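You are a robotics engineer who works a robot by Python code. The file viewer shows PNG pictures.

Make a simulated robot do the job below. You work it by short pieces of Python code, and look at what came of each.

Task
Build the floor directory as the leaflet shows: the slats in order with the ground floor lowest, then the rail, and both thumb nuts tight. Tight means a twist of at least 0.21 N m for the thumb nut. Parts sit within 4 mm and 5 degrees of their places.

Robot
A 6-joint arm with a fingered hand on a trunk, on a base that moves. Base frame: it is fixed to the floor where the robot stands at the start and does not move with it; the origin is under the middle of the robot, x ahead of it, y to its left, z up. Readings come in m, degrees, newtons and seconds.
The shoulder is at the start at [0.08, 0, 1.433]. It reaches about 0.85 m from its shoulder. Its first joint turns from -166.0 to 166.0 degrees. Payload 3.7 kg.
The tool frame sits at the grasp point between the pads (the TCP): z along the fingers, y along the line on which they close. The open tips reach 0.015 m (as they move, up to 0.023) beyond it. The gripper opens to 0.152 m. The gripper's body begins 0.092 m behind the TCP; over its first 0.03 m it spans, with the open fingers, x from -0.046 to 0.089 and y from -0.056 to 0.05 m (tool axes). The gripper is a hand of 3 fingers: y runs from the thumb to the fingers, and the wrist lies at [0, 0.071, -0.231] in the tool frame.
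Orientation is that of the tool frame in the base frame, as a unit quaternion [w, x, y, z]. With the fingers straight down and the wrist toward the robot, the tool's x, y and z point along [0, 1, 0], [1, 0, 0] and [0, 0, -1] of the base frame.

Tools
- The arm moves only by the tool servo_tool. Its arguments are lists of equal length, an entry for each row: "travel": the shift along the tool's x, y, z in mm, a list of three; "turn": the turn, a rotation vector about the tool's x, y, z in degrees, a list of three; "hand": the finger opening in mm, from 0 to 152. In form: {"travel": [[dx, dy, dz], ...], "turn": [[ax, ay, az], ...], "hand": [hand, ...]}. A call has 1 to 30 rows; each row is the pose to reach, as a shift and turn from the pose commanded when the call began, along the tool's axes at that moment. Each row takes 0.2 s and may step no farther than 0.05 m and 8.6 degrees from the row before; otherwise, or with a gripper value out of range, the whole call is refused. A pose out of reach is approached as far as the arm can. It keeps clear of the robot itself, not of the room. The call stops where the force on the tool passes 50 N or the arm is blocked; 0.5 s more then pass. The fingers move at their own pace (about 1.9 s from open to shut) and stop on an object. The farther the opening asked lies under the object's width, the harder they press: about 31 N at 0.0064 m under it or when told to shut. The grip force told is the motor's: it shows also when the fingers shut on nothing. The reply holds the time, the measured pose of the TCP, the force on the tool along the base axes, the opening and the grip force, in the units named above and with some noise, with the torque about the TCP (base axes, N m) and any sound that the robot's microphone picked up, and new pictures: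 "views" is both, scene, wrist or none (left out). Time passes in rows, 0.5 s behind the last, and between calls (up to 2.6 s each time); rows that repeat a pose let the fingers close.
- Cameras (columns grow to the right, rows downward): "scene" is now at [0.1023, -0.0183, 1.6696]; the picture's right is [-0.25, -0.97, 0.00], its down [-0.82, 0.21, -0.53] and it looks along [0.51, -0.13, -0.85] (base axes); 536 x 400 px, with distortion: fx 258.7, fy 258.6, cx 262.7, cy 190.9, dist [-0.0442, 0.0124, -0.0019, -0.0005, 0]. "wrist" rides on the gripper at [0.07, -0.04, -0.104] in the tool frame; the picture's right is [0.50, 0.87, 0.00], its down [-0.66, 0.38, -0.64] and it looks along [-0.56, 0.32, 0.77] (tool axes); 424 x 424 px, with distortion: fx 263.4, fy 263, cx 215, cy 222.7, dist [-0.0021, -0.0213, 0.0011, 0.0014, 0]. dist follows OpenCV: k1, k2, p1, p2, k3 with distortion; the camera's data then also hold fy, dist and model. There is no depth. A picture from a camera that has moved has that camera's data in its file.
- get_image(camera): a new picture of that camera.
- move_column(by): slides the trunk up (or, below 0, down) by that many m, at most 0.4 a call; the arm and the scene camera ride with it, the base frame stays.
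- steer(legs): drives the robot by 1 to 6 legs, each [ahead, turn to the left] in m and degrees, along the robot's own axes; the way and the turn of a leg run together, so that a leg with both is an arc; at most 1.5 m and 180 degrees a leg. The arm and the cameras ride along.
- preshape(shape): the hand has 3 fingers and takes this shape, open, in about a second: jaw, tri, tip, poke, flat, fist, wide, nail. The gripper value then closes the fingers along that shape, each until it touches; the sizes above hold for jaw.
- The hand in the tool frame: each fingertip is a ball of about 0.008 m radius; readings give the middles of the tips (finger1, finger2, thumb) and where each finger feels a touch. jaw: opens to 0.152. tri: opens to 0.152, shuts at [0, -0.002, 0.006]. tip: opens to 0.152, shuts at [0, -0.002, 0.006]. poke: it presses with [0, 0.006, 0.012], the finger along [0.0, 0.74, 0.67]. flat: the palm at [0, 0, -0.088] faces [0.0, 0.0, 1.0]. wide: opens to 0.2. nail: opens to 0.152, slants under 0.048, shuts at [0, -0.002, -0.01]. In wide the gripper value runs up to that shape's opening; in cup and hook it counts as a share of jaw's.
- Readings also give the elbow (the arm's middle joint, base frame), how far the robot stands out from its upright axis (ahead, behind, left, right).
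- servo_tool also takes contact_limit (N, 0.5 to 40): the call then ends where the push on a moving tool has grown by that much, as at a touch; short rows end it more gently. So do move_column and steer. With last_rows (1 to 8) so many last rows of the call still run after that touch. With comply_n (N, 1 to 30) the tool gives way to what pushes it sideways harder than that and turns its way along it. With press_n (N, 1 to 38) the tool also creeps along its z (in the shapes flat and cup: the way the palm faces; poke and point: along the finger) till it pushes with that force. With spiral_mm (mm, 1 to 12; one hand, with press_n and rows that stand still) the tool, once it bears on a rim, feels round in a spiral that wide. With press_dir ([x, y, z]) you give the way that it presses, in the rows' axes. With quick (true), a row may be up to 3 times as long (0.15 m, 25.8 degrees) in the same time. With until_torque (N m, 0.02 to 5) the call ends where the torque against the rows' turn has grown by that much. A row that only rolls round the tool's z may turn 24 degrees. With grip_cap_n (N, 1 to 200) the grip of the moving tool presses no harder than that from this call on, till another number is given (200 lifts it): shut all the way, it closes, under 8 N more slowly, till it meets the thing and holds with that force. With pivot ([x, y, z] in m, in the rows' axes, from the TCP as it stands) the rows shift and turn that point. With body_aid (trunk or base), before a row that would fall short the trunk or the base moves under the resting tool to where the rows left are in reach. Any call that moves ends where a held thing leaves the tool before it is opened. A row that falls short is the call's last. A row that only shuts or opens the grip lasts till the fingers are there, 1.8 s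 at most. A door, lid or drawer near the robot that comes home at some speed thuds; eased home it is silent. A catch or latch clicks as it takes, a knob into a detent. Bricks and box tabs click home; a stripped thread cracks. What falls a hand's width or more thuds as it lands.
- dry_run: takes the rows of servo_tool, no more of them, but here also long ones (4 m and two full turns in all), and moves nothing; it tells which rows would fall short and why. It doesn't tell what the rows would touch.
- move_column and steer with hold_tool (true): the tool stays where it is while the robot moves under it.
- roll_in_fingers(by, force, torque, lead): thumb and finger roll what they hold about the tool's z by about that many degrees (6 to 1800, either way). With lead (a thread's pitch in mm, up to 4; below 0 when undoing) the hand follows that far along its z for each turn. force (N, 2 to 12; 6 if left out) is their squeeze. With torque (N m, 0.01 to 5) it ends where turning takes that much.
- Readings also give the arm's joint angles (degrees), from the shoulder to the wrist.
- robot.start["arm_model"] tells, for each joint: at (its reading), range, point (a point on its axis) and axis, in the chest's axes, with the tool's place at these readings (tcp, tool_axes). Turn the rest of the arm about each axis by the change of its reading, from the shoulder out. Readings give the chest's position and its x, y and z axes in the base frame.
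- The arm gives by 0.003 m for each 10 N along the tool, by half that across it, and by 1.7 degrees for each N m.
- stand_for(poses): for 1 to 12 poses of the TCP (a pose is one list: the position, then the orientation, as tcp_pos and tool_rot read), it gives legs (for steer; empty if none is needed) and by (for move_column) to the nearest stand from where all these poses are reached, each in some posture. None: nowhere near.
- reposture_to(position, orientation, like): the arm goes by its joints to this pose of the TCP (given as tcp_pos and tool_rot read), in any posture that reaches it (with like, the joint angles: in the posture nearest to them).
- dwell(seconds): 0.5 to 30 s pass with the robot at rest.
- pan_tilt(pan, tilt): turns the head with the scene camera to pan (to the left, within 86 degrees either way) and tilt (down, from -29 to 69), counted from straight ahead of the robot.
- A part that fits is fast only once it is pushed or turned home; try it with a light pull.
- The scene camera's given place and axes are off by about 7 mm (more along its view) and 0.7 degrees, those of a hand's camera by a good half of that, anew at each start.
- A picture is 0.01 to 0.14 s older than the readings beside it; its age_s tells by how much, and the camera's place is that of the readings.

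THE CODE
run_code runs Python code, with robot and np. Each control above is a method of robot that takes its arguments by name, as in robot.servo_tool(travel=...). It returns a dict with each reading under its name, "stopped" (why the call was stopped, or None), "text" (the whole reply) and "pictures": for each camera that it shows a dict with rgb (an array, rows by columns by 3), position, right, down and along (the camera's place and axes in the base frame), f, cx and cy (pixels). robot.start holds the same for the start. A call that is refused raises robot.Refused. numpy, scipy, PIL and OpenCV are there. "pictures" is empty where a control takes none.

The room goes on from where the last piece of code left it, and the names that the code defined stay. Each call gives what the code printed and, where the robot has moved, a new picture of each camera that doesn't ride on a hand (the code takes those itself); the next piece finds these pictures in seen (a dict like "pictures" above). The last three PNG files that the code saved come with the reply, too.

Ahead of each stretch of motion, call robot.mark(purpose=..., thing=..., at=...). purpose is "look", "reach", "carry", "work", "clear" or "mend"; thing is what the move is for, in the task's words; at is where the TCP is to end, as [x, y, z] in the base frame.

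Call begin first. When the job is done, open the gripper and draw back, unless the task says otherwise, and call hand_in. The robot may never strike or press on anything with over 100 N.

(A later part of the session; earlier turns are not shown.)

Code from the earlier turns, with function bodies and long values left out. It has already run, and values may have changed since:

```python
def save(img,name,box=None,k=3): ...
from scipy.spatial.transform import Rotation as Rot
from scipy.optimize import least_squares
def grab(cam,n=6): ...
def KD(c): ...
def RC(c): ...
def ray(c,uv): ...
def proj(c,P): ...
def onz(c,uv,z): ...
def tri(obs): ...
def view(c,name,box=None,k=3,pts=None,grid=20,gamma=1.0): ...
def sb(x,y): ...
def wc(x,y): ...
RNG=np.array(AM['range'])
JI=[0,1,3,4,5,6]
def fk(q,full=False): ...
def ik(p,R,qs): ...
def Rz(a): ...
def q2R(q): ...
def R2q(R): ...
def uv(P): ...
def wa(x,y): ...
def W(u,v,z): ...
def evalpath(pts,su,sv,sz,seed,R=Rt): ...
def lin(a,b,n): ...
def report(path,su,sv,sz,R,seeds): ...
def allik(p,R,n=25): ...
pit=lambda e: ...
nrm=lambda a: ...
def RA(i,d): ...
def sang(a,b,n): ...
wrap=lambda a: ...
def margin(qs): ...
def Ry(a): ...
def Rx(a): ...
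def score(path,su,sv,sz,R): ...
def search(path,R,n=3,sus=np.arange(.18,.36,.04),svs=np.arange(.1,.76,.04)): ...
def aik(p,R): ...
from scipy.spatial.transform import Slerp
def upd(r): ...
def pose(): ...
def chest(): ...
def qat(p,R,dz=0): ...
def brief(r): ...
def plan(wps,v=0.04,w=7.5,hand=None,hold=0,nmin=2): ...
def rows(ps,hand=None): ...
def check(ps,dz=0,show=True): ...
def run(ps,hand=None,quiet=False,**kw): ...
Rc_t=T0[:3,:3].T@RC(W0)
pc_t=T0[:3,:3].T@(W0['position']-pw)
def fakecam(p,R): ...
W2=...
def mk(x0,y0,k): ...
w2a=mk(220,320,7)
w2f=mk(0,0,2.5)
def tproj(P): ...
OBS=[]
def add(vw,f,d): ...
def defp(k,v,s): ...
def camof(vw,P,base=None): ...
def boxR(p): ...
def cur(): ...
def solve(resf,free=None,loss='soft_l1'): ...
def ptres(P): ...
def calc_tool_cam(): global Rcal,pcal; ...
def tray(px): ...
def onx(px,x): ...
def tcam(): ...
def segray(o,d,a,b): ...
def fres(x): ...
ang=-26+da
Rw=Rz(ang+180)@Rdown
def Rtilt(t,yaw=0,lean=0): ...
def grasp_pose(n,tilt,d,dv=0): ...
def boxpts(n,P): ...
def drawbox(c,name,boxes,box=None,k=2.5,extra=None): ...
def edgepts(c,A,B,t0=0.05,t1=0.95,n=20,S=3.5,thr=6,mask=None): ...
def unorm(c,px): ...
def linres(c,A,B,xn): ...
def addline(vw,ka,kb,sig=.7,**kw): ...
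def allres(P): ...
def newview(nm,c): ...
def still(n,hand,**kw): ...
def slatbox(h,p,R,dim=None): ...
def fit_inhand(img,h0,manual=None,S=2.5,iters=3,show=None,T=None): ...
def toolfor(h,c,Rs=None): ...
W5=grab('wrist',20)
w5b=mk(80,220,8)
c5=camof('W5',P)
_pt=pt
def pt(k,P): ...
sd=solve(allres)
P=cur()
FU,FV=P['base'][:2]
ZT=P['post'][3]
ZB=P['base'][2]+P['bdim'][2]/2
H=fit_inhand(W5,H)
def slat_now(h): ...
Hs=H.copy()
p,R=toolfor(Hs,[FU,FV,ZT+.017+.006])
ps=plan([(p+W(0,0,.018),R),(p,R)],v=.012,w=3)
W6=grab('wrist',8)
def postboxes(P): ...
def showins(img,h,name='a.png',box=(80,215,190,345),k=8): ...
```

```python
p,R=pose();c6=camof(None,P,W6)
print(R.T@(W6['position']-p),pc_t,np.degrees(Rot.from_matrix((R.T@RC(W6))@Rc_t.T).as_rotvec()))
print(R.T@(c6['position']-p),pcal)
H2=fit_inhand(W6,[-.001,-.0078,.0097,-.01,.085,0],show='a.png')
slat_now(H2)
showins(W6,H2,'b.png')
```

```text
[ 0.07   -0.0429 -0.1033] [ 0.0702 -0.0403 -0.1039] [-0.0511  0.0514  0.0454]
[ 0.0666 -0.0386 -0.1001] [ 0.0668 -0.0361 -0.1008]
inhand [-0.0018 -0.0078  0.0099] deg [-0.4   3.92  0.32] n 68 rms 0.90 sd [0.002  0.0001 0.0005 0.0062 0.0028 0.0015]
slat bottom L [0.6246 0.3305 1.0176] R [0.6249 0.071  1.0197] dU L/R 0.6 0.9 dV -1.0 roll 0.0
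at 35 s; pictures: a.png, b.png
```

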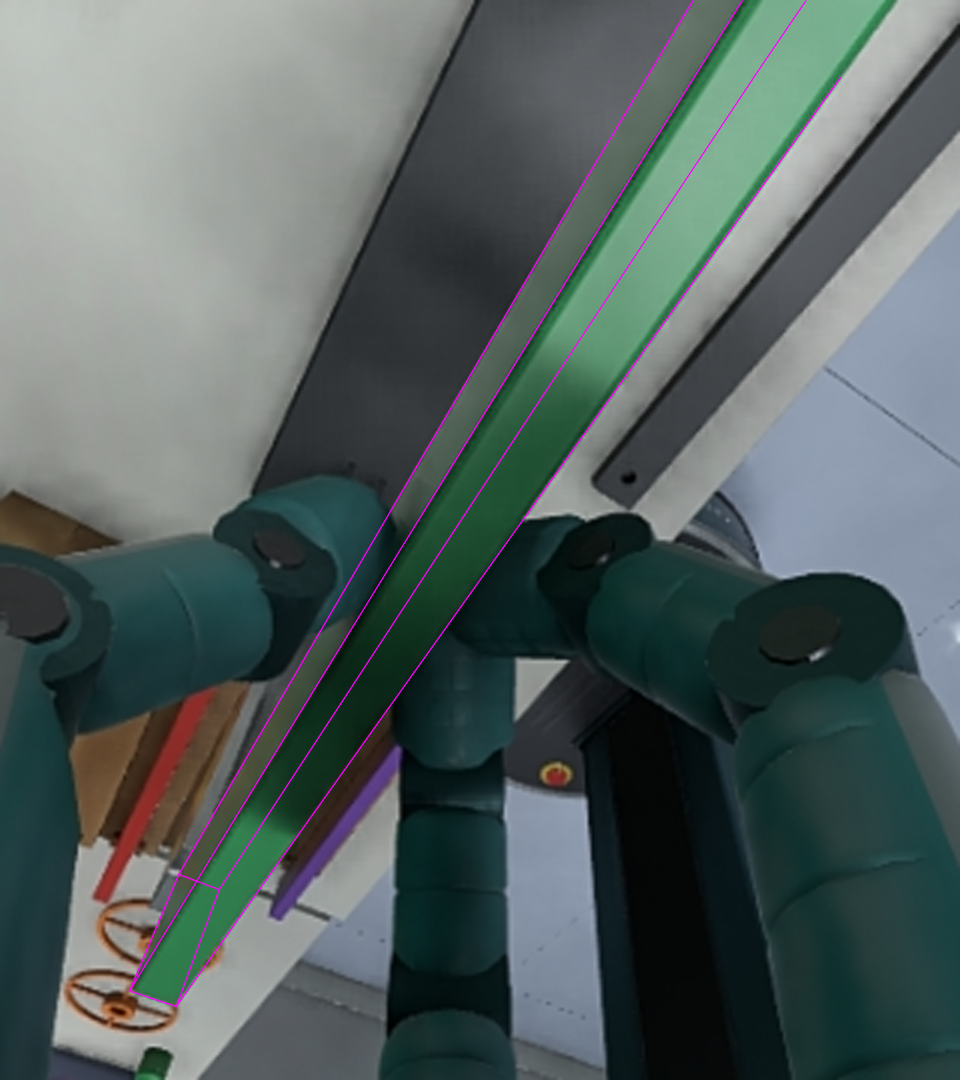

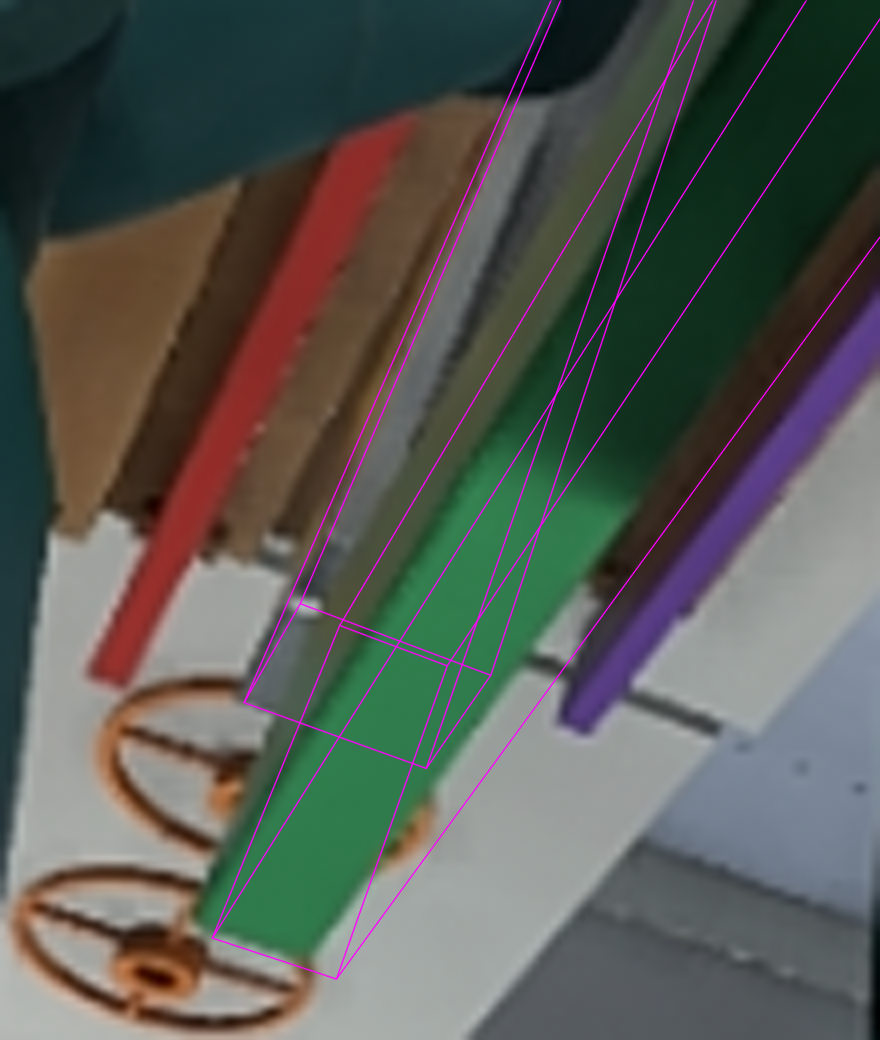

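```python
def pose():
    c=robot.get_image(camera='wrist')['pictures']['wrist']
    R=RC(c)@Rc_t.T; return np.array(c['position'])-R@pc_t,R
for i in range(4):
    p,R=pose();print(uv(p),Rot.from_matrix(Rz(-ang)@R@Rw.T@Rz(ang)).as_rotvec(degrees=True).round(2))
slat_now(H2)
showins(grab('wrist',4),H2,'b.png')
```

```text
[0.6189 0.1992 1.0446] [-0.1  -3.86 -0.28]
[0.6189 0.1992 1.0446] [-0.1  -3.86 -0.28]
[0.6189 0.1992 1.0446] [-0.1  -3.86 -0.28]
[0.6189 0.1992 1.0446] [-0.1  -3.86 -0.28]
slat bottom L [0.6273 0.3306 1.017 ] R [0.6274 0.0711 1.0193] dU L/R 3.2 3.3 dV -1.0 roll 0.1
at 35 s; pictures: b.png
```

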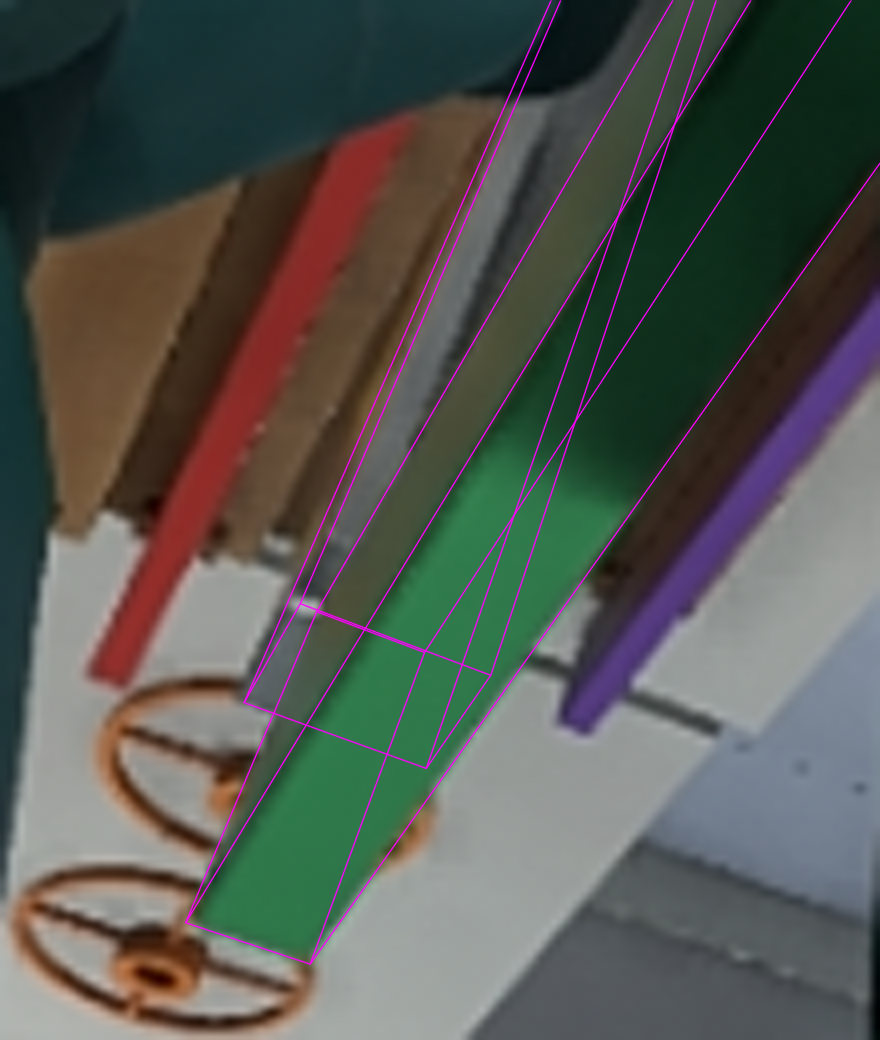

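```python
H=H2.copy();H[0]=-.001;H[3]=-.004
p,R=toolfor(H,[FU,FV,ZT+.017+.003])
ps=[(p+W(0,0,.0005),R),(p,R)]+[(p+W(0,0,-d),R) for d in np.arange(.005,.051,.005)]
check(ps);r=run(ps,contact_limit=3)
slat_now(H)
W7=grab('wrist',6);showins(W7,H,'a.png');view(W7,'b.png',None,2)
```

```text
n 12 margin [108.2  73.4  40.2 124.8  34.9  50.2] maxstep 1.4 end [ 55.8  50.5  42.2  39.2 -71.6 114.9]
t 37.6 uv [0.6139 0.2018 0.9936] rot [ 0.27 -4.26 -0.33] F [ 0.5  0.9 -0.7] M [-0.01  0.05 -0.03] w 0.0159 ff 17.5 q [ 56.1  50.7  41.8  39.6 -71.6 114.4] sz 1.4319 stop None
    fingertips: [[0.0056, 0.0037, 0.0015], [-0.0058, 0.0036, 0.0021], [0.0009, -0.0186, 0.0063]]
    touch: [[0.0043, -0.0007, 0.0053], [-0.0045, 0.0002, 0.005], [0.0001, -0.0143, 0.0064]]
    joints allow a turn about the tool's z of: [40.0, -10.0]
slat bottom L [0.6239 0.3325 0.967 ] R [0.6238 0.073  0.9665] dU L/R -0.1 -0.3 dV 0.8 roll -0.3
at 38 s; pictures: scene, a.png, b.png
```

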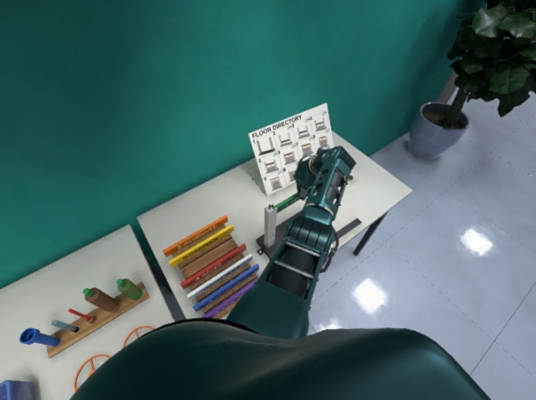

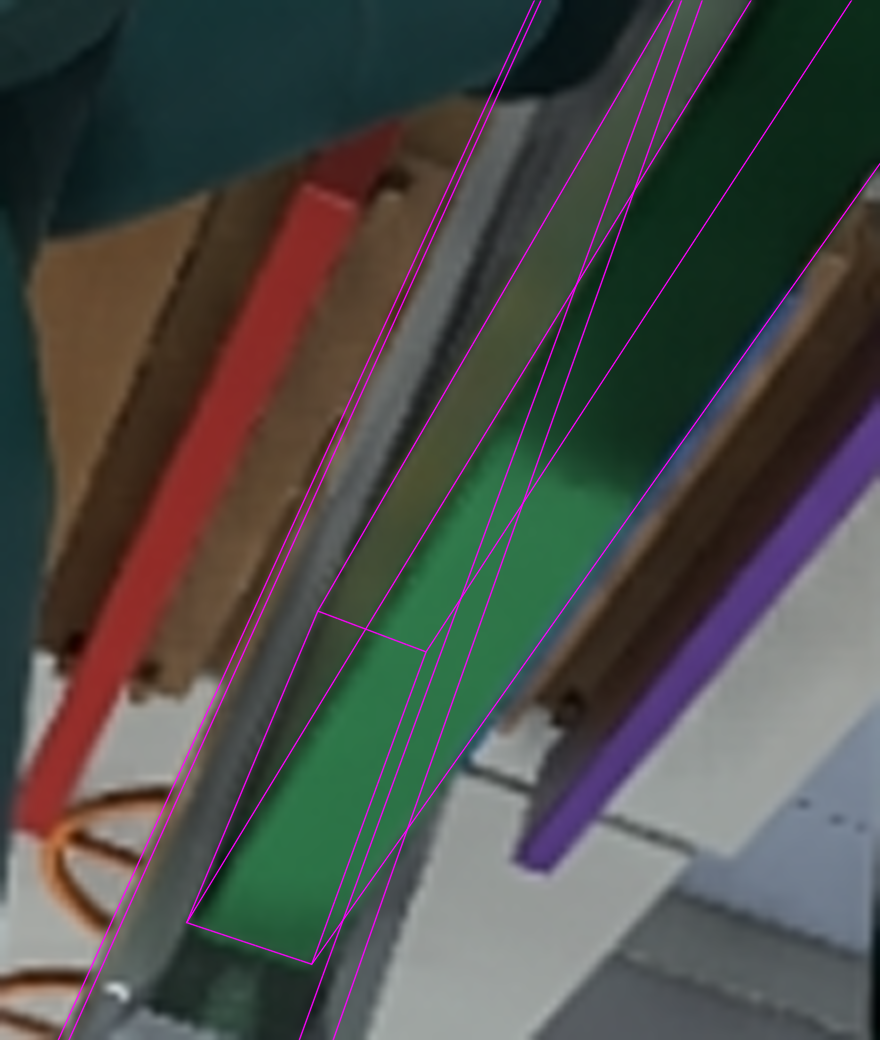

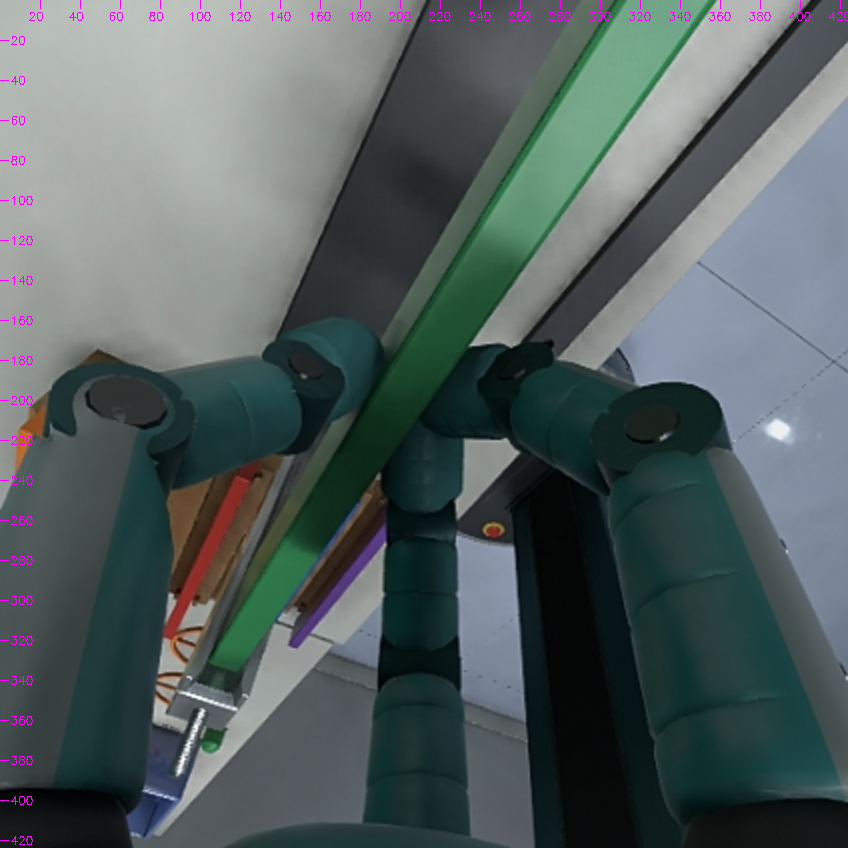

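```python
r=upd(robot.move_column(by=-0.195,contact_limit=6));brief(r)
c=slat_now(H)
if r['stopped'] is None:
    p,R=toolfor(H,[FU,FV,c[2]])
    rem=c[2]-.017-ZB;print(rem)
    ps=[(p+W(0,0,-d),R) for d in np.arange(.004,rem+.006,.003)]
    check(ps);r=run(ps,contact_limit=3);slat_now(H)
W7=grab('wrist',6);showins(W7,H,'a.png');view(W7,'b.png',None,2)
```

```text
t 50.2 uv [0.6146 0.2    0.7984] rot [ 0.27 -4.26 -0.33] F [-0.2 -0.1 -1.2] M [0.01 0.03 0.  ] w 0.0162 ff 18.3 q [ 56.   50.8  41.5  39.6 -71.5 114.4] sz 1.2362 stop None
    fingertips: [[0.0058, 0.0033, 0.0026], [-0.0058, 0.0036, 0.0021], [0.0009, -0.0186, 0.0063]]
    touch: [[0.0044, -0.0005, 0.0048], -, [0.0002, -0.0134, 0.0058]]
slat bottom L [0.6241 0.3335 0.7737] R [0.6243 0.074  0.7729] dU L/R 0.1 0.2 dV 1.7 roll -0.1
0.015370521695764361
n 6 margin [108.2  72.2  33.8 123.6  44.1  57.7] maxstep 1.1 end [ 55.8  51.8  35.8  40.4 -67.6 111.4]
t 51.8 uv [0.6144 0.1984 0.7891] rot [ 0.43 -4.22 -0.24] F [-0.9 -0.4 -0.9] M [ 0.   -0.01  0.01] w 0.0163 ff 18.1 q [ 56.1  51.9  36.8  40.5 -68.8 111.8] sz 1.2362 stop stopped in row 5: the force on the tool changed by as much as was asked; the commanded pose now lies on the row's line, as far along as the tool got
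    fingertips: [[0.0058, 0.0033, 0.0026], [-0.0058, 0.0036, 0.0021], [0.0009, -0.0186, 0.0063]]
    touch: [[0.0035, -0.0003, 0.0046], -, [0.0002, -0.0144, 0.0062]]
    joints allow a turn about the tool's z of: [40.0, -10.0]
    stopped in row 5: the force on the tool changed by as much as was asked; the commanded pose now lies on the row's line, as far along as the tool got
slat bottom L [0.6245 0.3303 0.7619] R [0.6247 0.0708 0.7612] dU L/R 0.5 0.7 dV -1.4 roll -0.2
at 52 s; pictures: scene, a.png, b.png
```

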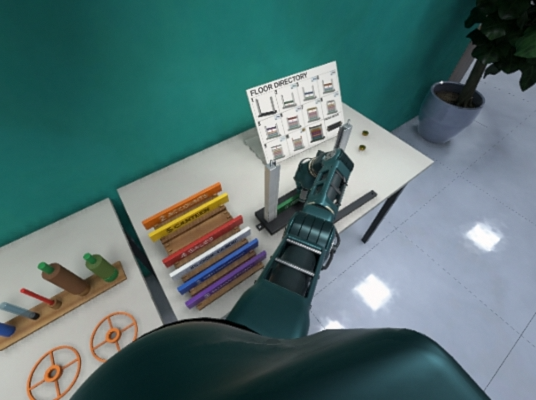

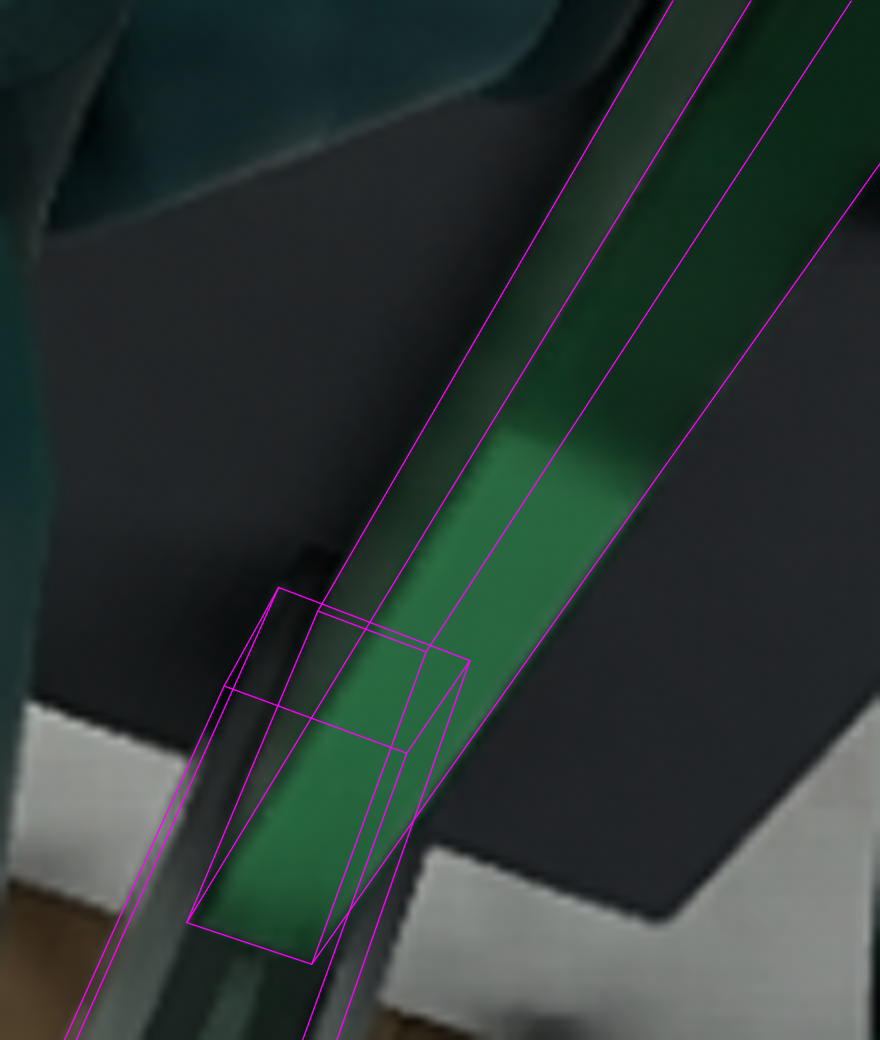

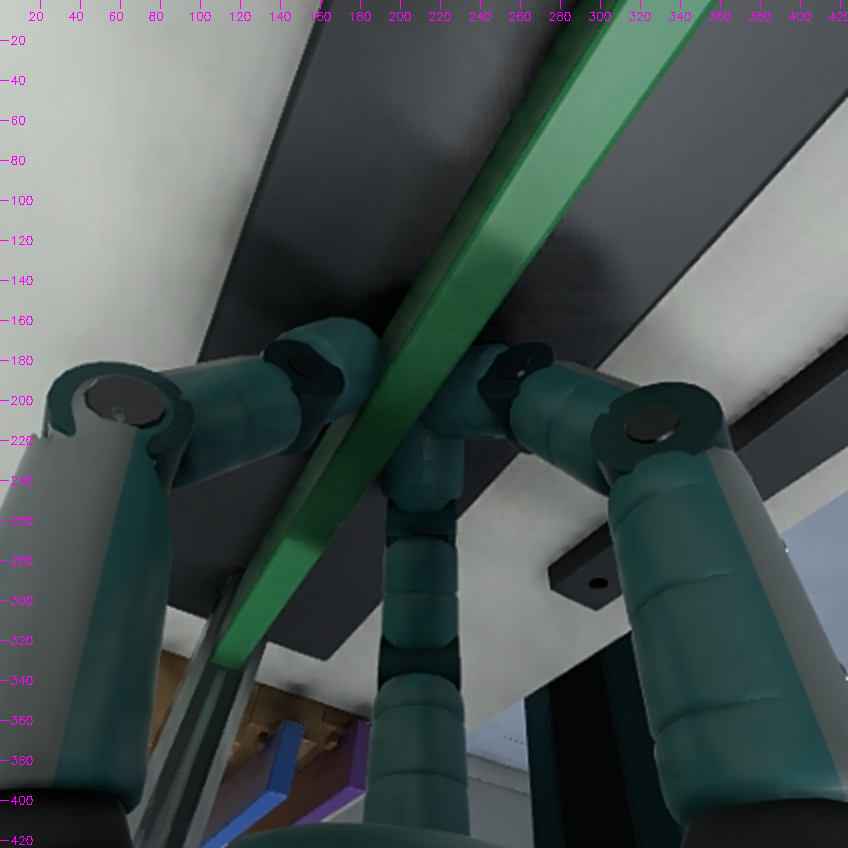

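```python
p,R=pose()
ps=[(p+W(0,.0005,-d),R) for d in (.0015,.003,.004,.005,.006,.006,.006)]
r=run(ps,contact_limit=5);slat_now(H)
```

```text
t 53.1 uv [0.6139 0.1986 0.7888] rot [ 0.15 -4.45 -0.24] F [0.5 0.1 1. ] M [-0.04 -0.02  0.  ] w 0.0164 ff 18.3 q [ 56.2  51.6  37.3  40.6 -68.8 111.7] sz 1.2363 stop stopped in row 4: the force on the tool changed by as much as was asked; the commanded pose now lies on the row's line, as far along as the tool got
    fingertips: [[0.0058, 0.0033, 0.0026], [-0.0058, 0.0035, 0.0021], [0.0009, -0.0186, 0.0063]]
    touch: [[0.0039, 0.0002, 0.0051], -, [-0.0006, -0.0136, 0.0055]]
    joints allow a turn about the tool's z of: [40.0, -10.0]
    stopped in row 4: the force on the tool changed by as much as was asked; the commanded pose now lies on the row's line, as far along as the tool got
slat bottom L [0.6224 0.3312 0.7609] R [0.623  0.0717 0.761 ] dU L/R -1.7 -1.1 dV -0.5 roll -0.3
at 53 s; pictures: scene
```

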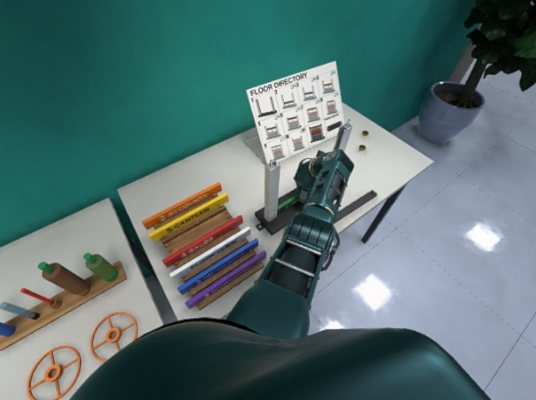

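```python
SEAT=[uv(pose()[0])[2]];print(SEAT)
GP=np.array([0,-0.007,0.0048])
def qs_along(wps,dz,n=6):
    out=[]
    for (a,Ra_),(b,Rb_) in zip(wps[:-1],wps[1:]):
        sl=Slerp([0,1],Rot.from_matrix([Ra_,Rb_]))
        for t in np.linspace(0,1,n): out.append(qat(a+(b-a)*t,sl(t).as_matrix(),dz))
    if any(q is None for q in out): return 'unreach'
    qs=np.array(out);return np.minimum(qs-RNG[:,0],RNG[:,1]-qs)[:,JI].min(0).round(),qs[:,3].min().round()
order=['blue','orange','purple','red','yellow','white']
for i,n in enumerate(order):
    for tilt in ((12,) if n=='blue' else (0,6)):
        pg,Rg=grasp_pose(n,tilt,.0105);g=uv(pg);Rf=Rtilt(4 if tilt else 0)
        end=[(W(.617,.2,1.05),Rf),(W(.617,.2,SEAT[0]+.035*(i+1)),Rf)]
        front=[(pg,Rg),(pg+W(0,0,.05),Rg),(W(.51,.44,max(.9,g[2]+.07)),Rg),(W(.51,.28,.99),Rf),(W(.56,.21,1.055),Rf)]+end
        over=[(pg,Rg),(pg+W(0,0,.05),Rg),(W(max(g[0],.68),.5,1.0),Rg),(W(.68,.42,1.06),Rg),(W(.66,.25,1.07),Rf)]+end
        for dz in (0,.04,.08,.12):
            print(n,tilt,dz,'front',qs_along(front,dz),'over',qs_along(over,dz))
```

```text
[np.float64(0.7874011767843868)]
blue 12 0 front (array([101.,  57.,   7., 117.,  -2.,  14.]), np.float64(46.0)) over (array([108.,  57.,   8., 126.,   3.,   3.]), np.float64(46.0))
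blue 12 0.04 front (array([101.,  54.,  13., 119.,   2.,  18.]), np.float64(35.0)) over (array([108.,  54.,  14., 123.,   8.,   6.]), np.float64(35.0))
blue 12 0.08 front unreach over unreach
blue 12 0.12 front unreach over unreach
orange 0 0 front (array([103.,  55.,  14., 122.,  -7.,   3.]), np.float64(49.0)) over (array([110.,  55.,  46., 130.,  -4.,   3.]), np.float64(49.0))
orange 0 0.04 front (array([103.,  59.,  17., 124.,  -2.,   4.]), np.float64(41.0)) over (array([110.,  59.,  39., 129.,   1.,   4.]), np.float64(41.0))
orange 0 0.08 front (array([103.,  63.,  21., 126.,   4.,   5.]), np.float64(25.0)) over (array([110.,  63.,  23., 126.,   5.,   5.]), np.float64(25.0))
orange 0 0.12 front unreach over unreach
orange 6 0 front (array([101.,  57.,  11., 118.,  -4.,   3.]), np.float64(53.0)) over (array([108.,  57.,  41., 126.,  -1.,   3.]), np.float64(53.0))
orange 6 0.04 front (array([101.,  62.,  15., 120.,   1.,   4.]), np.float64(45.0)) over (array([108.,  62.,  40., 125.,   4.,   4.]), np.float64(45.0))
orange 6 0.08 front (array([101.,  65.,  19., 122.,   7.,   6.]), np.float64(33.0)) over (array([108.,  65.,  31., 123.,   9.,   6.]), np.float64(33.0))
orange 6 0.12 front unreach over unreach
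purple 0 0 front (array([103.,  55.,   8., 122.,  -6.,  13.]), np.float64(54.0)) over (array([110.,  55.,   8., 130.,  -4.,   4.]), np.float64(54.0))
purple 0 0.04 front (array([103.,  56.,  13., 124.,  -1.,  16.]), np.float64(48.0)) over (array([110.,  56.,  13., 130.,   1.,   6.]), np.float64(48.0))
purple 0 0.08 front (array([103.,  54.,  20., 126.,   5.,  19.]), np.float64(40.0)) over (array([110.,  54.,  20., 129.,   5.,   8.]), np.float64(40.0))
purple 0 0.12 front (array([103.,  54.,  18., 125.,  10.,  22.]), np.float64(20.0)) over (array([110.,  54.,  18., 125.,  11.,  10.]), np.float64(20.0))
purple 6 0 front (array([101.,  54.,   5., 118.,  -3.,  16.]), np.float64(57.0)) over (array([108.,  54.,   5., 126.,  -1.,   3.]), np.float64(57.0))
purple 6 0.04 front (array([101.,  52.,  12., 120.,   2.,  20.]), np.float64(52.0)) over (array([108.,  52.,  12., 126.,   4.,   6.]), np.float64(52.0))
purple 6 0.08 front (array([101.,  50.,  18., 122.,   7.,  24.]), np.float64(44.0)) over (array([108.,  50.,  18., 125.,   9.,   8.]), np.float64(44.0))
purple 6 0.12 front (array([101.,  50.,  25., 122.,  12.,  28.]), np.float64(30.0)) over (array([108.,  50.,  25., 122.,  14.,  11.]), np.float64(30.0))
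red 0 0 front (array([103.,  55.,  15., 122.,  -6.,   5.]), np.float64(57.0)) over (array([110.,  55.,  26., 130.,  -4.,   4.]), np.float64(57.0))
red 0 0.04 front (array([103.,  59.,  19., 124.,  -1.,   7.]), np.float64(53.0)) over (array([110.,  59.,  30., 130.,   1.,   6.]), np.float64(53.0))
red 0 0.08 front (array([103.,  63.,  23., 126.,   5.,   9.]), np.float64(47.0)) over (array([110.,  63.,  34., 130.,   5.,   8.]), np.float64(47.0))
red 0 0.12 front (array([103.,  66.,  29., 127.,  10.,  11.]), np.float64(38.0)) over (array([110.,  66.,  36., 129.,  11.,  10.]), np.float64(38.0))
red 6 0 front (array([101.,  57.,  13., 118.,  -3.,   6.]), np.float64(61.0)) over (array([108.,  57.,  22., 126.,  -1.,   3.]), np.float64(61.0))
red 6 0.04 front (array([101.,  62.,  17., 120.,   2.,   8.]), np.float64(57.0)) over (array([108.,  62.,  26., 127.,   4.,   6.]), np.float64(57.0))
red 6 0.08 front (array([101.,  65.,  22., 122.,   7.,  10.]), np.float64(51.0)) over (array([108.,  65.,  30., 126.,   9.,   8.]), np.float64(51.0))
red 6 0.12 front (array([101.,  67.,  27., 123.,  12.,  13.]), np.float64(43.0)) over (array([108.,  69.,  34., 125.,  14.,  11.]), np.float64(43.0))
yellow 0 0 front (array([103.,  55.,  14., 122.,  -6.,   3.]), np.float64(59.0)) over (array([110.,  55.,  43., 130.,  -4.,   3.]), np.float64(59.0))
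yellow 0 0.04 front (array([103.,  59.,  18., 124.,  -1.,   5.]), np.float64(57.0)) over (array([110.,  59.,  45., 130.,   1.,   5.]), np.float64(57.0))
yellow 0 0.08 front (array([103.,  63.,  22., 126.,   4.,   6.]), np.float64(53.0)) over (array([110.,  63.,  45., 131.,   5.,   6.]), np.float64(53.0))
yellow 0 0.12 front (array([103.,  66.,  27., 127.,  10.,   7.]), np.float64(46.0)) over (array([110.,  66.,  44., 130.,  11.,   7.]), np.float64(46.0))
yellow 6 0 front (array([101.,  57.,  12., 118.,  -3.,   4.]), np.float64(63.0)) over (array([108.,  57.,  38., 126.,  -1.,   4.]), np.float64(63.0))
yellow 6 0.04 front (array([101.,  62.,  16., 120.,   2.,   5.]), np.float64(60.0)) over (array([108.,  62.,  39., 127.,   4.,   5.]), np.float64(60.0))
yellow 6 0.08 front (array([101.,  65.,  20., 122.,   7.,   7.]), np.float64(56.0)) over (array([108.,  65.,  40., 127.,   9.,   7.]), np.float64(56.0))
yellow 6 0.12 front (array([101.,  68.,  26., 123.,  12.,   9.]), np.float64(50.0)) over (array([108.,  69.,  42., 126.,  14.,   9.]), np.float64(50.0))
white 0 0 front (array([103.,  55.,  15., 122.,  -6.,   7.]), np.float64(59.0)) over (array([110.,  55.,  19., 130.,  -4.,   4.]), np.float64(59.0))
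white 0 0.04 front (array([103.,  59.,  18., 124.,  -1.,   9.]), np.float64(59.0)) over (array([110.,  59.,  24., 130.,   1.,   6.]), np.float64(59.0))
white 0 0.08 front (array([103.,  63.,  23., 126.,   5.,  11.]), np.float64(56.0)) over (array([110.,  63.,  29., 131.,   5.,   8.]), np.float64(56.0))
white 0 0.12 front (array([103.,  66.,  29., 127.,  10.,  13.]), np.float64(52.0)) over (array([110.,  66.,  35., 131.,  11.,  10.]), np.float64(52.0))
white 6 0 front (array([101.,  57.,  12., 118.,  -3.,   8.]), np.float64(63.0)) over (array([108.,  57.,  16., 126.,  -1.,   3.]), np.float64(63.0))
white 6 0.04 front (array([101.,  62.,  16., 120.,   2.,  11.]), np.float64(62.0)) over (array([108.,  62.,  21., 127.,   4.,   6.]), np.float64(62.0))
white 6 0.08 front (array([101.,  63.,  21., 122.,   7.,  13.]), np.float64(60.0)) over (array([108.,  63.,  26., 127.,   9.,   8.]), np.float64(60.0))
white 6 0.12 front (array([101.,  62.,  27., 123.,  12.,  16.]), np.float64(56.0)) over (array([108.,  62.,  31., 127.,  14.,  11.]), np.float64(56.0))
at 53 s; pictures: none, as the robot has not moved
```

```python
p,R=pose()
robot.mark(purpose='clear',thing='ground floor slat (green)',at=list(p+W(0,0,.05)))
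r=run([(p,R),(p,R),(p+W(0,0,.004),R),(p+W(0,0,.012),R)],hand=[33]*4,quiet=True)
r=upd(robot.move_column(by=0.04));brief(r)
Wg=grab('wrist',4)
pg,Rg=grasp_pose('blue',12,0.0105);print(uv(pg))
robot.mark(purpose='reach',thing='first floor slat (blue)',at=list(pg))
ps=plan([(W(.52,.24,.86),Rtilt(8)),(W(.505,.42,.865),Rg),(pg+W(-.01,-.02,.055),Rg),(pg+W(0,0,.026),Rg)],v=.04)
d=robot.dry_run(**rows(ps));print(d['text'])
if check(ps):
    r=run(ps)
    print(uv(pose()[0]))
    Wt=grab('wrist',4);P=cur()
    drawbox(camof(None,P,Wt),'a.png',[boxpts(n,P) for n in('blue','white')])
view(Wg,'b.png',None,2)
```

```text
t 56.3 uv [0.6159 0.2008 0.8411] rot [ 0.36 -3.9  -0.08] F [ 0.5 -1.4 -0.2] M [ 0.    0.01 -0.01] w 0.0329 ff 0.0 q [ 56.   51.1  41.4  39.4 -71.8 114.6] sz 1.2753 stop None
    fingertips: [[0.0216, 0.0117, 0.0053], [-0.0204, 0.0121, 0.006], [0.0006, -0.0246, 0.0058]]
[0.5578 0.5613 0.7922]
every row is in reach
fingertips at the last pose, as now bent (base frame): [[0.721, 0.261, 0.807], [0.739, 0.3, 0.807], [0.763, 0.265, 0.815]]
n 13 margin [ 98.9  55.8  13.4 118.5  18.2  20.5] maxstep 13.0 end [ 27.4 -10.2 129.1  25.4 -73.1 151.5]
t 59.3 uv [0.5585 0.56   0.8168] rot [ -0.26 -11.7   -0.12] F [ 0.9 -0.6  0.1] M [ 0.02 -0.    0.  ] w 0.0329 ff 0.2 q [ 27.2 -10.1 128.9  24.9 -73.  151.6] sz 1.2752 stop None
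    fingertips: [[0.0216, 0.0117, 0.0053], [-0.0204, 0.0121, 0.006], [0.0006, -0.0246, 0.0058]]
    joints allow a turn about the tool's z of: [10.0, -70.0]
[0.5591 0.5613 0.8178]
at 59 s; pictures: scene, a.png, b.png
```

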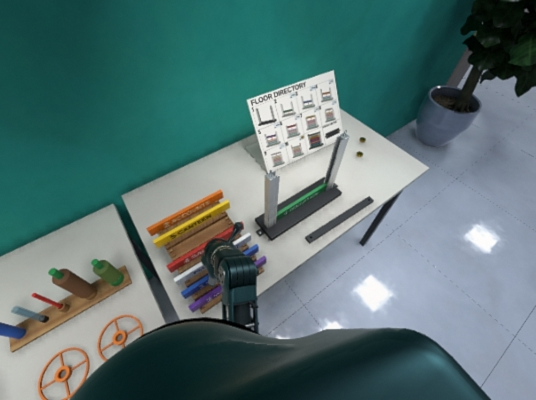

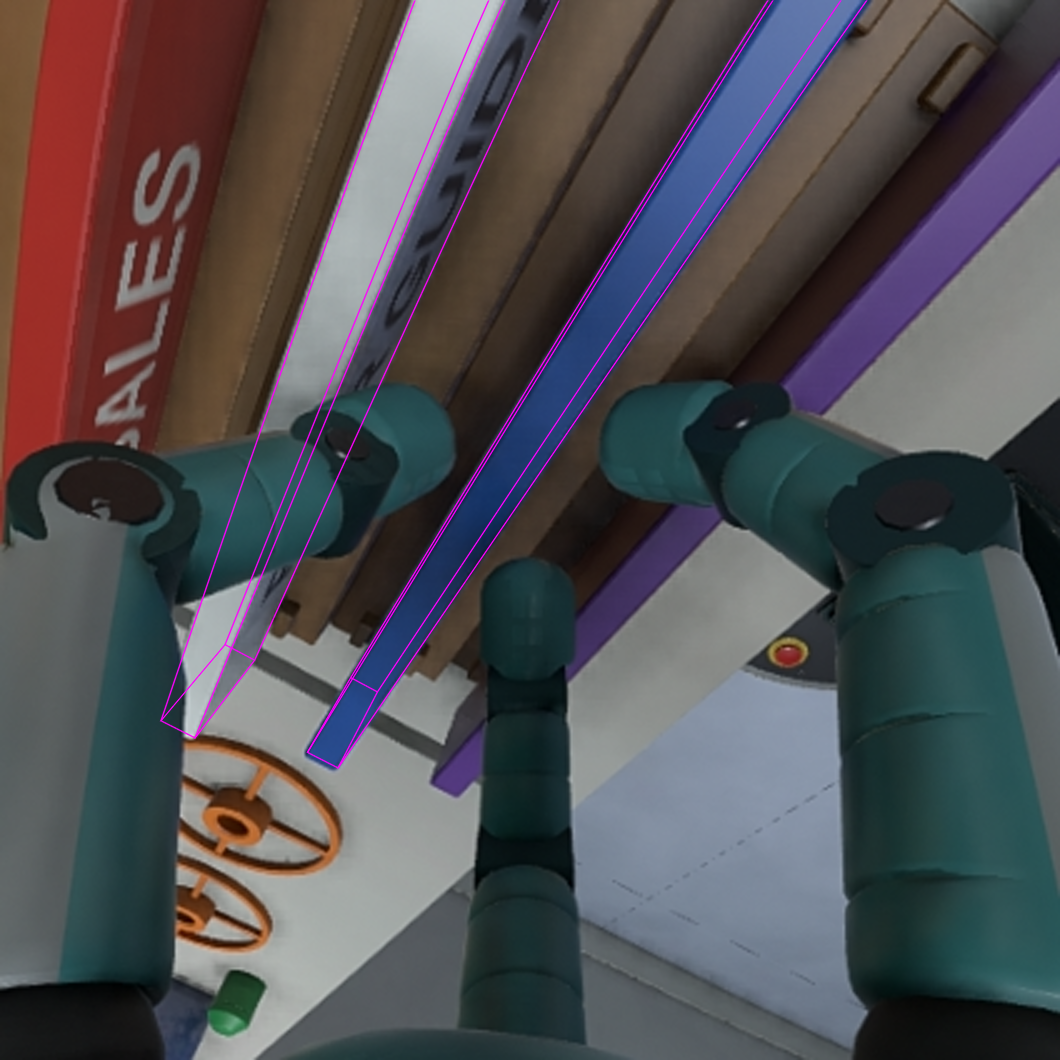

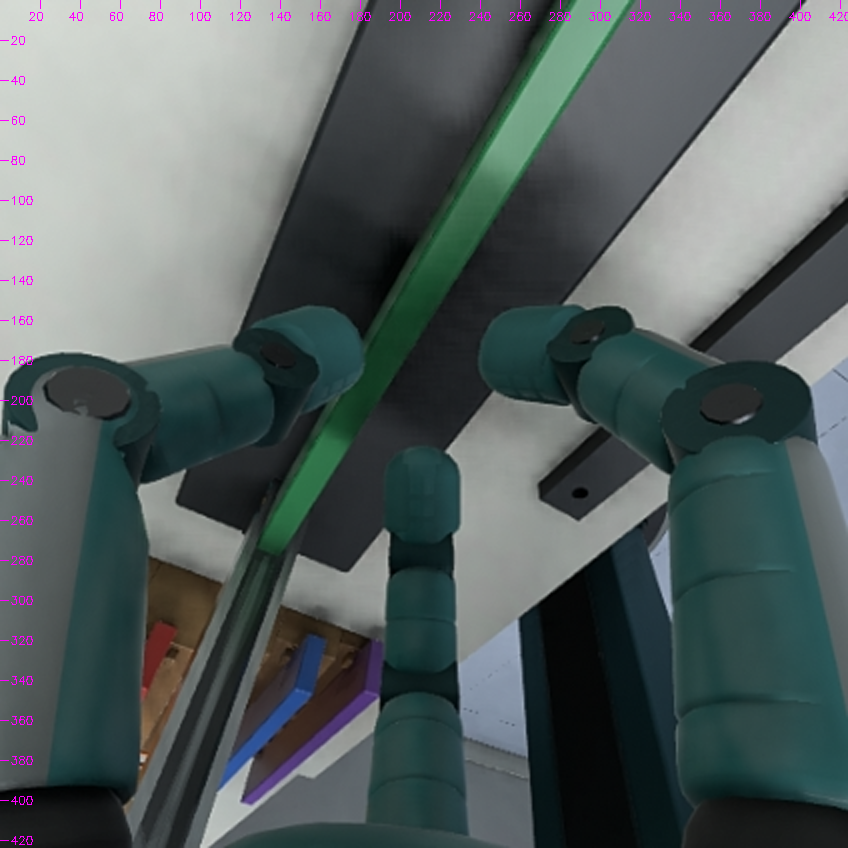

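```python
def pick(n,tilt,d=0.0105):
    pg,Rg=grasp_pose(n,tilt,d)
    ps=plan([(pg,Rg)],v=.008,w=3);r=run(ps,contact_limit=3,quiet=True)
    if r['stopped']: brief(r);return False
    r=run([(pg,Rg)]*5,hand=[24,16,11,11,11],grip_cap_n=18)
    return r['finger_force']>10 and r['gripper_width']>.012
def carry(n,tilt,Rf):
    p0,R0=pose();g=uv(p0)
    robot.mark(purpose='carry',thing=n+' slat',at=list(W(.617,.201,SEAT[-1]+.035)))
    um=max(g[0],.665)
    ps=plan([(p0+W(0,0,.015),R0),(p0+W(0,0,.06),R0),(W(um,.535,1.0),R0),(W(max(um-.03,.675),.44,1.06),R0),(W(.665,.30,1.073),Rf),(W(.63,.215,1.074),Rf),(W(.6165,.201,1.073),Rf)],v=.038)
    if not check(ps): return False
    r=run(ps);return r['stopped'] is None
if pick('blue',12):
    Wb=grab('wrist',4);view(Wb,'b.png',None,2)
    if carry('blue',12,Rtilt(5)):
        Wt=grab('wrist',8)
        H=fit_inhand(Wt,[-.001,-.0078,.0105,0,.08,0],S=6,iters=4,show='a.png');slat_now(H)
```

```text
t 62.3 uv [0.5553 0.5617 0.7895] rot [ -0.03 -11.98   0.13] F [-2.7 -0.6  0.1] M [ 0.01  0.04 -0.02] w 0.0249 ff 17.9 q [ 27.6 -12.  124.4  26.5 -67.4 148.2] sz 1.2746 stop None
    mean force: [-2.21, 1.17, 0.33]
    fingertips: [[0.0068, 0.0046, -0.0002], [-0.0064, 0.004, 0.0005], [-0.0004, -0.0201, 0.0049]]
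    touch: [[0.0064, -0.0004, 0.0065], [-0.0056, -0.0008, 0.0064], [-0.0002, -0.0136, 0.0041]]
    joints allow a turn about the tool's z of: [10.0, -70.0]
n 18 margin [108.   55.2   9.  125.6   5.2   2.6] maxstep 8.9 end [ 56.   64.5  64.4  38.4 -99.8 136.8]
t 66.5 uv [0.617  0.1992 1.0736] rot [ 0.   -5.31 -0.08] F [ 0.3 -0.5 -0.7] M [ 0.02  0.02 -0.04] w 0.0242 ff 18.0 q [ 56.3  64.6  64.3  38.7 -99.6 136.7] sz 1.2763 stop None
    fingertips: [[0.0068, 0.0046, -0.0002], [-0.0078, 0.0038, -0.0005], [0.0002, -0.0198, 0.0047]]
    touch: [[0.0046, -0.0011, 0.0038], [-0.0051, -0.0015, 0.0037], [0.0004, -0.0144, 0.0055]]
    joints allow a turn about the tool's z of: [40.0, -40.0]
inhand [-0.0057 -0.0073  0.0115] deg [ 0.83  3.43 -0.43] n 67 rms 1.07 sd [0.0021 0.0002 0.0006 0.0068 0.0034 0.0017]
slat bottom L [0.6281 0.3347 1.0477] R [0.6256 0.0753 1.0438] dU L/R 4.0 1.6 dV 2.8 roll -1.7
at 66 s; pictures: scene, b.png, a.png
```

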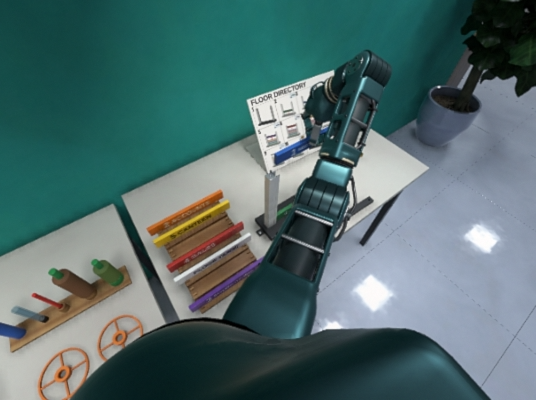

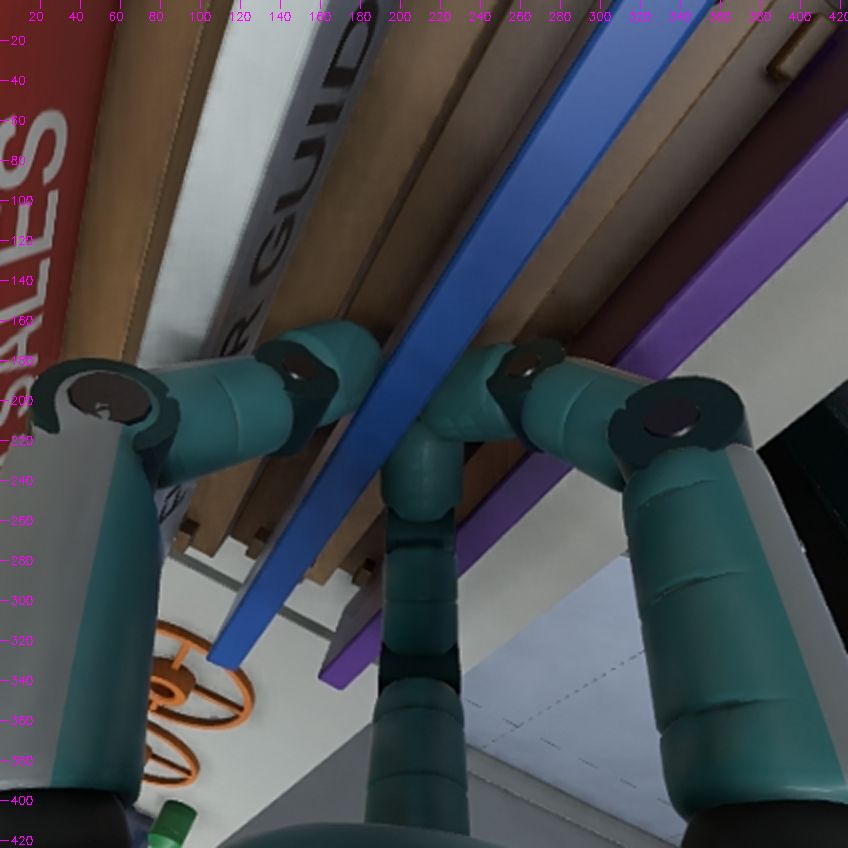

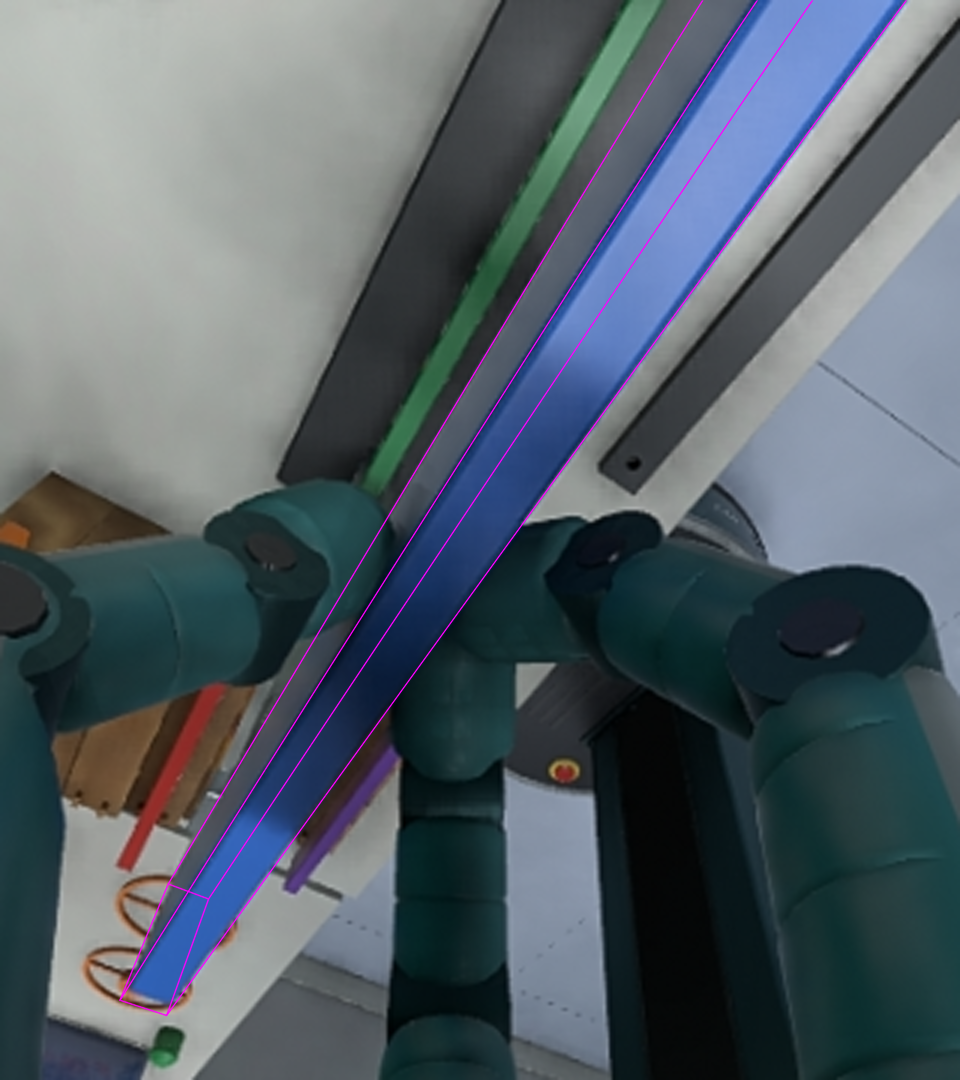

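```python
def fit_inhand(img,h0,S=6,iters=4,show=None,sig=(.001,.003,.0012,.012,.15,.05),endS=2.0):
    c=dict(img);c['position']=pcal;c['right'],c['down'],c['along']=Rcal.T
    h0=np.array(h0,float);h=h0.copy();I=np.eye(3);O=np.zeros(3)
    def fit(lines,h):
        def f(h):
            cc,Rs,k=slatbox(h,O,I)
            r=np.concatenate([linres(c,k(*a),k(*b),xn)/sg for a,b,xn,sg in lines])
            r=np.sign(r)*np.sqrt(2*(np.sqrt(1+r*r)-1))
            return np.r_[r,(h-h0)/np.array(sig)]
        s=least_squares(f,h,x_scale=[.001]*3+[.01]*3);return s.x,s
    for it in range(iters):
        cc,Rs,k=slatbox(h,O,I);lines=[];allp=[]
        E=[((1,-1,1),(1,1,1),.2,.45,10,1.2),((1,-1,1),(1,1,1),.58,.97,12,1.2),((-1,-1,1),(-1,1,1),.2,.45,10,.7),((-1,-1,1),(-1,1,1),.62,.97,12,.7)]
        if it>0: E+=[((-1,1,1),(1,1,1),.3,.7,3,.6),((1,-1,-1),(1,1,-1),.1,.42,10,.7),((1,-1,-1),(1,1,-1),.68,.97,10,.7),((1,1,-1),(1,1,1),.1,.6,5,.7)]
        for a,b,t0,t1,n,sg in E:
            s_=S if it==0 else (4 if (it==1 and a[2]<0) else 2)
            if a==(-1,1,1): s_=endS
            e=edgepts(c,k(*a),k(*b),t0,t1,n,S=s_,thr=3)
            if len(e): lines.append((a,b,unorm(c,e),sg));allp+=list(e)
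        h,s=fit(lines,h)
    cc,Rs,k=slatbox(h,O,I)
    if show: drawbox(c,show,[[k(a,b,d) for a in(-1,1) for b in(-1,1) for d in(-1,1)]],box=(60,0,380,360),k=3)
    print('inhand',h[:3],'deg',np.degrees(h[3:]).round(2),'n',len(allp),'rms %.2f'%np.sqrt(np.mean(s.fun**2)))
    return h
H=fit_inhand(Wt,[0,-.0075,.0105,0,.06,0],show='a.png');slat_now(H)
showins(Wt,H,'b.png')
```

```text
inhand [-0.0007 -0.0099  0.0086] deg [ 0.5  -2.4  -0.41] n 62 rms 0.72
slat bottom L [0.6321 0.3297 1.0503] R [0.6298 0.0702 1.0478] dU L/R 8.1 5.7 dV -2.1 roll -7.6
at 66 s; pictures: a.png, b.png
```

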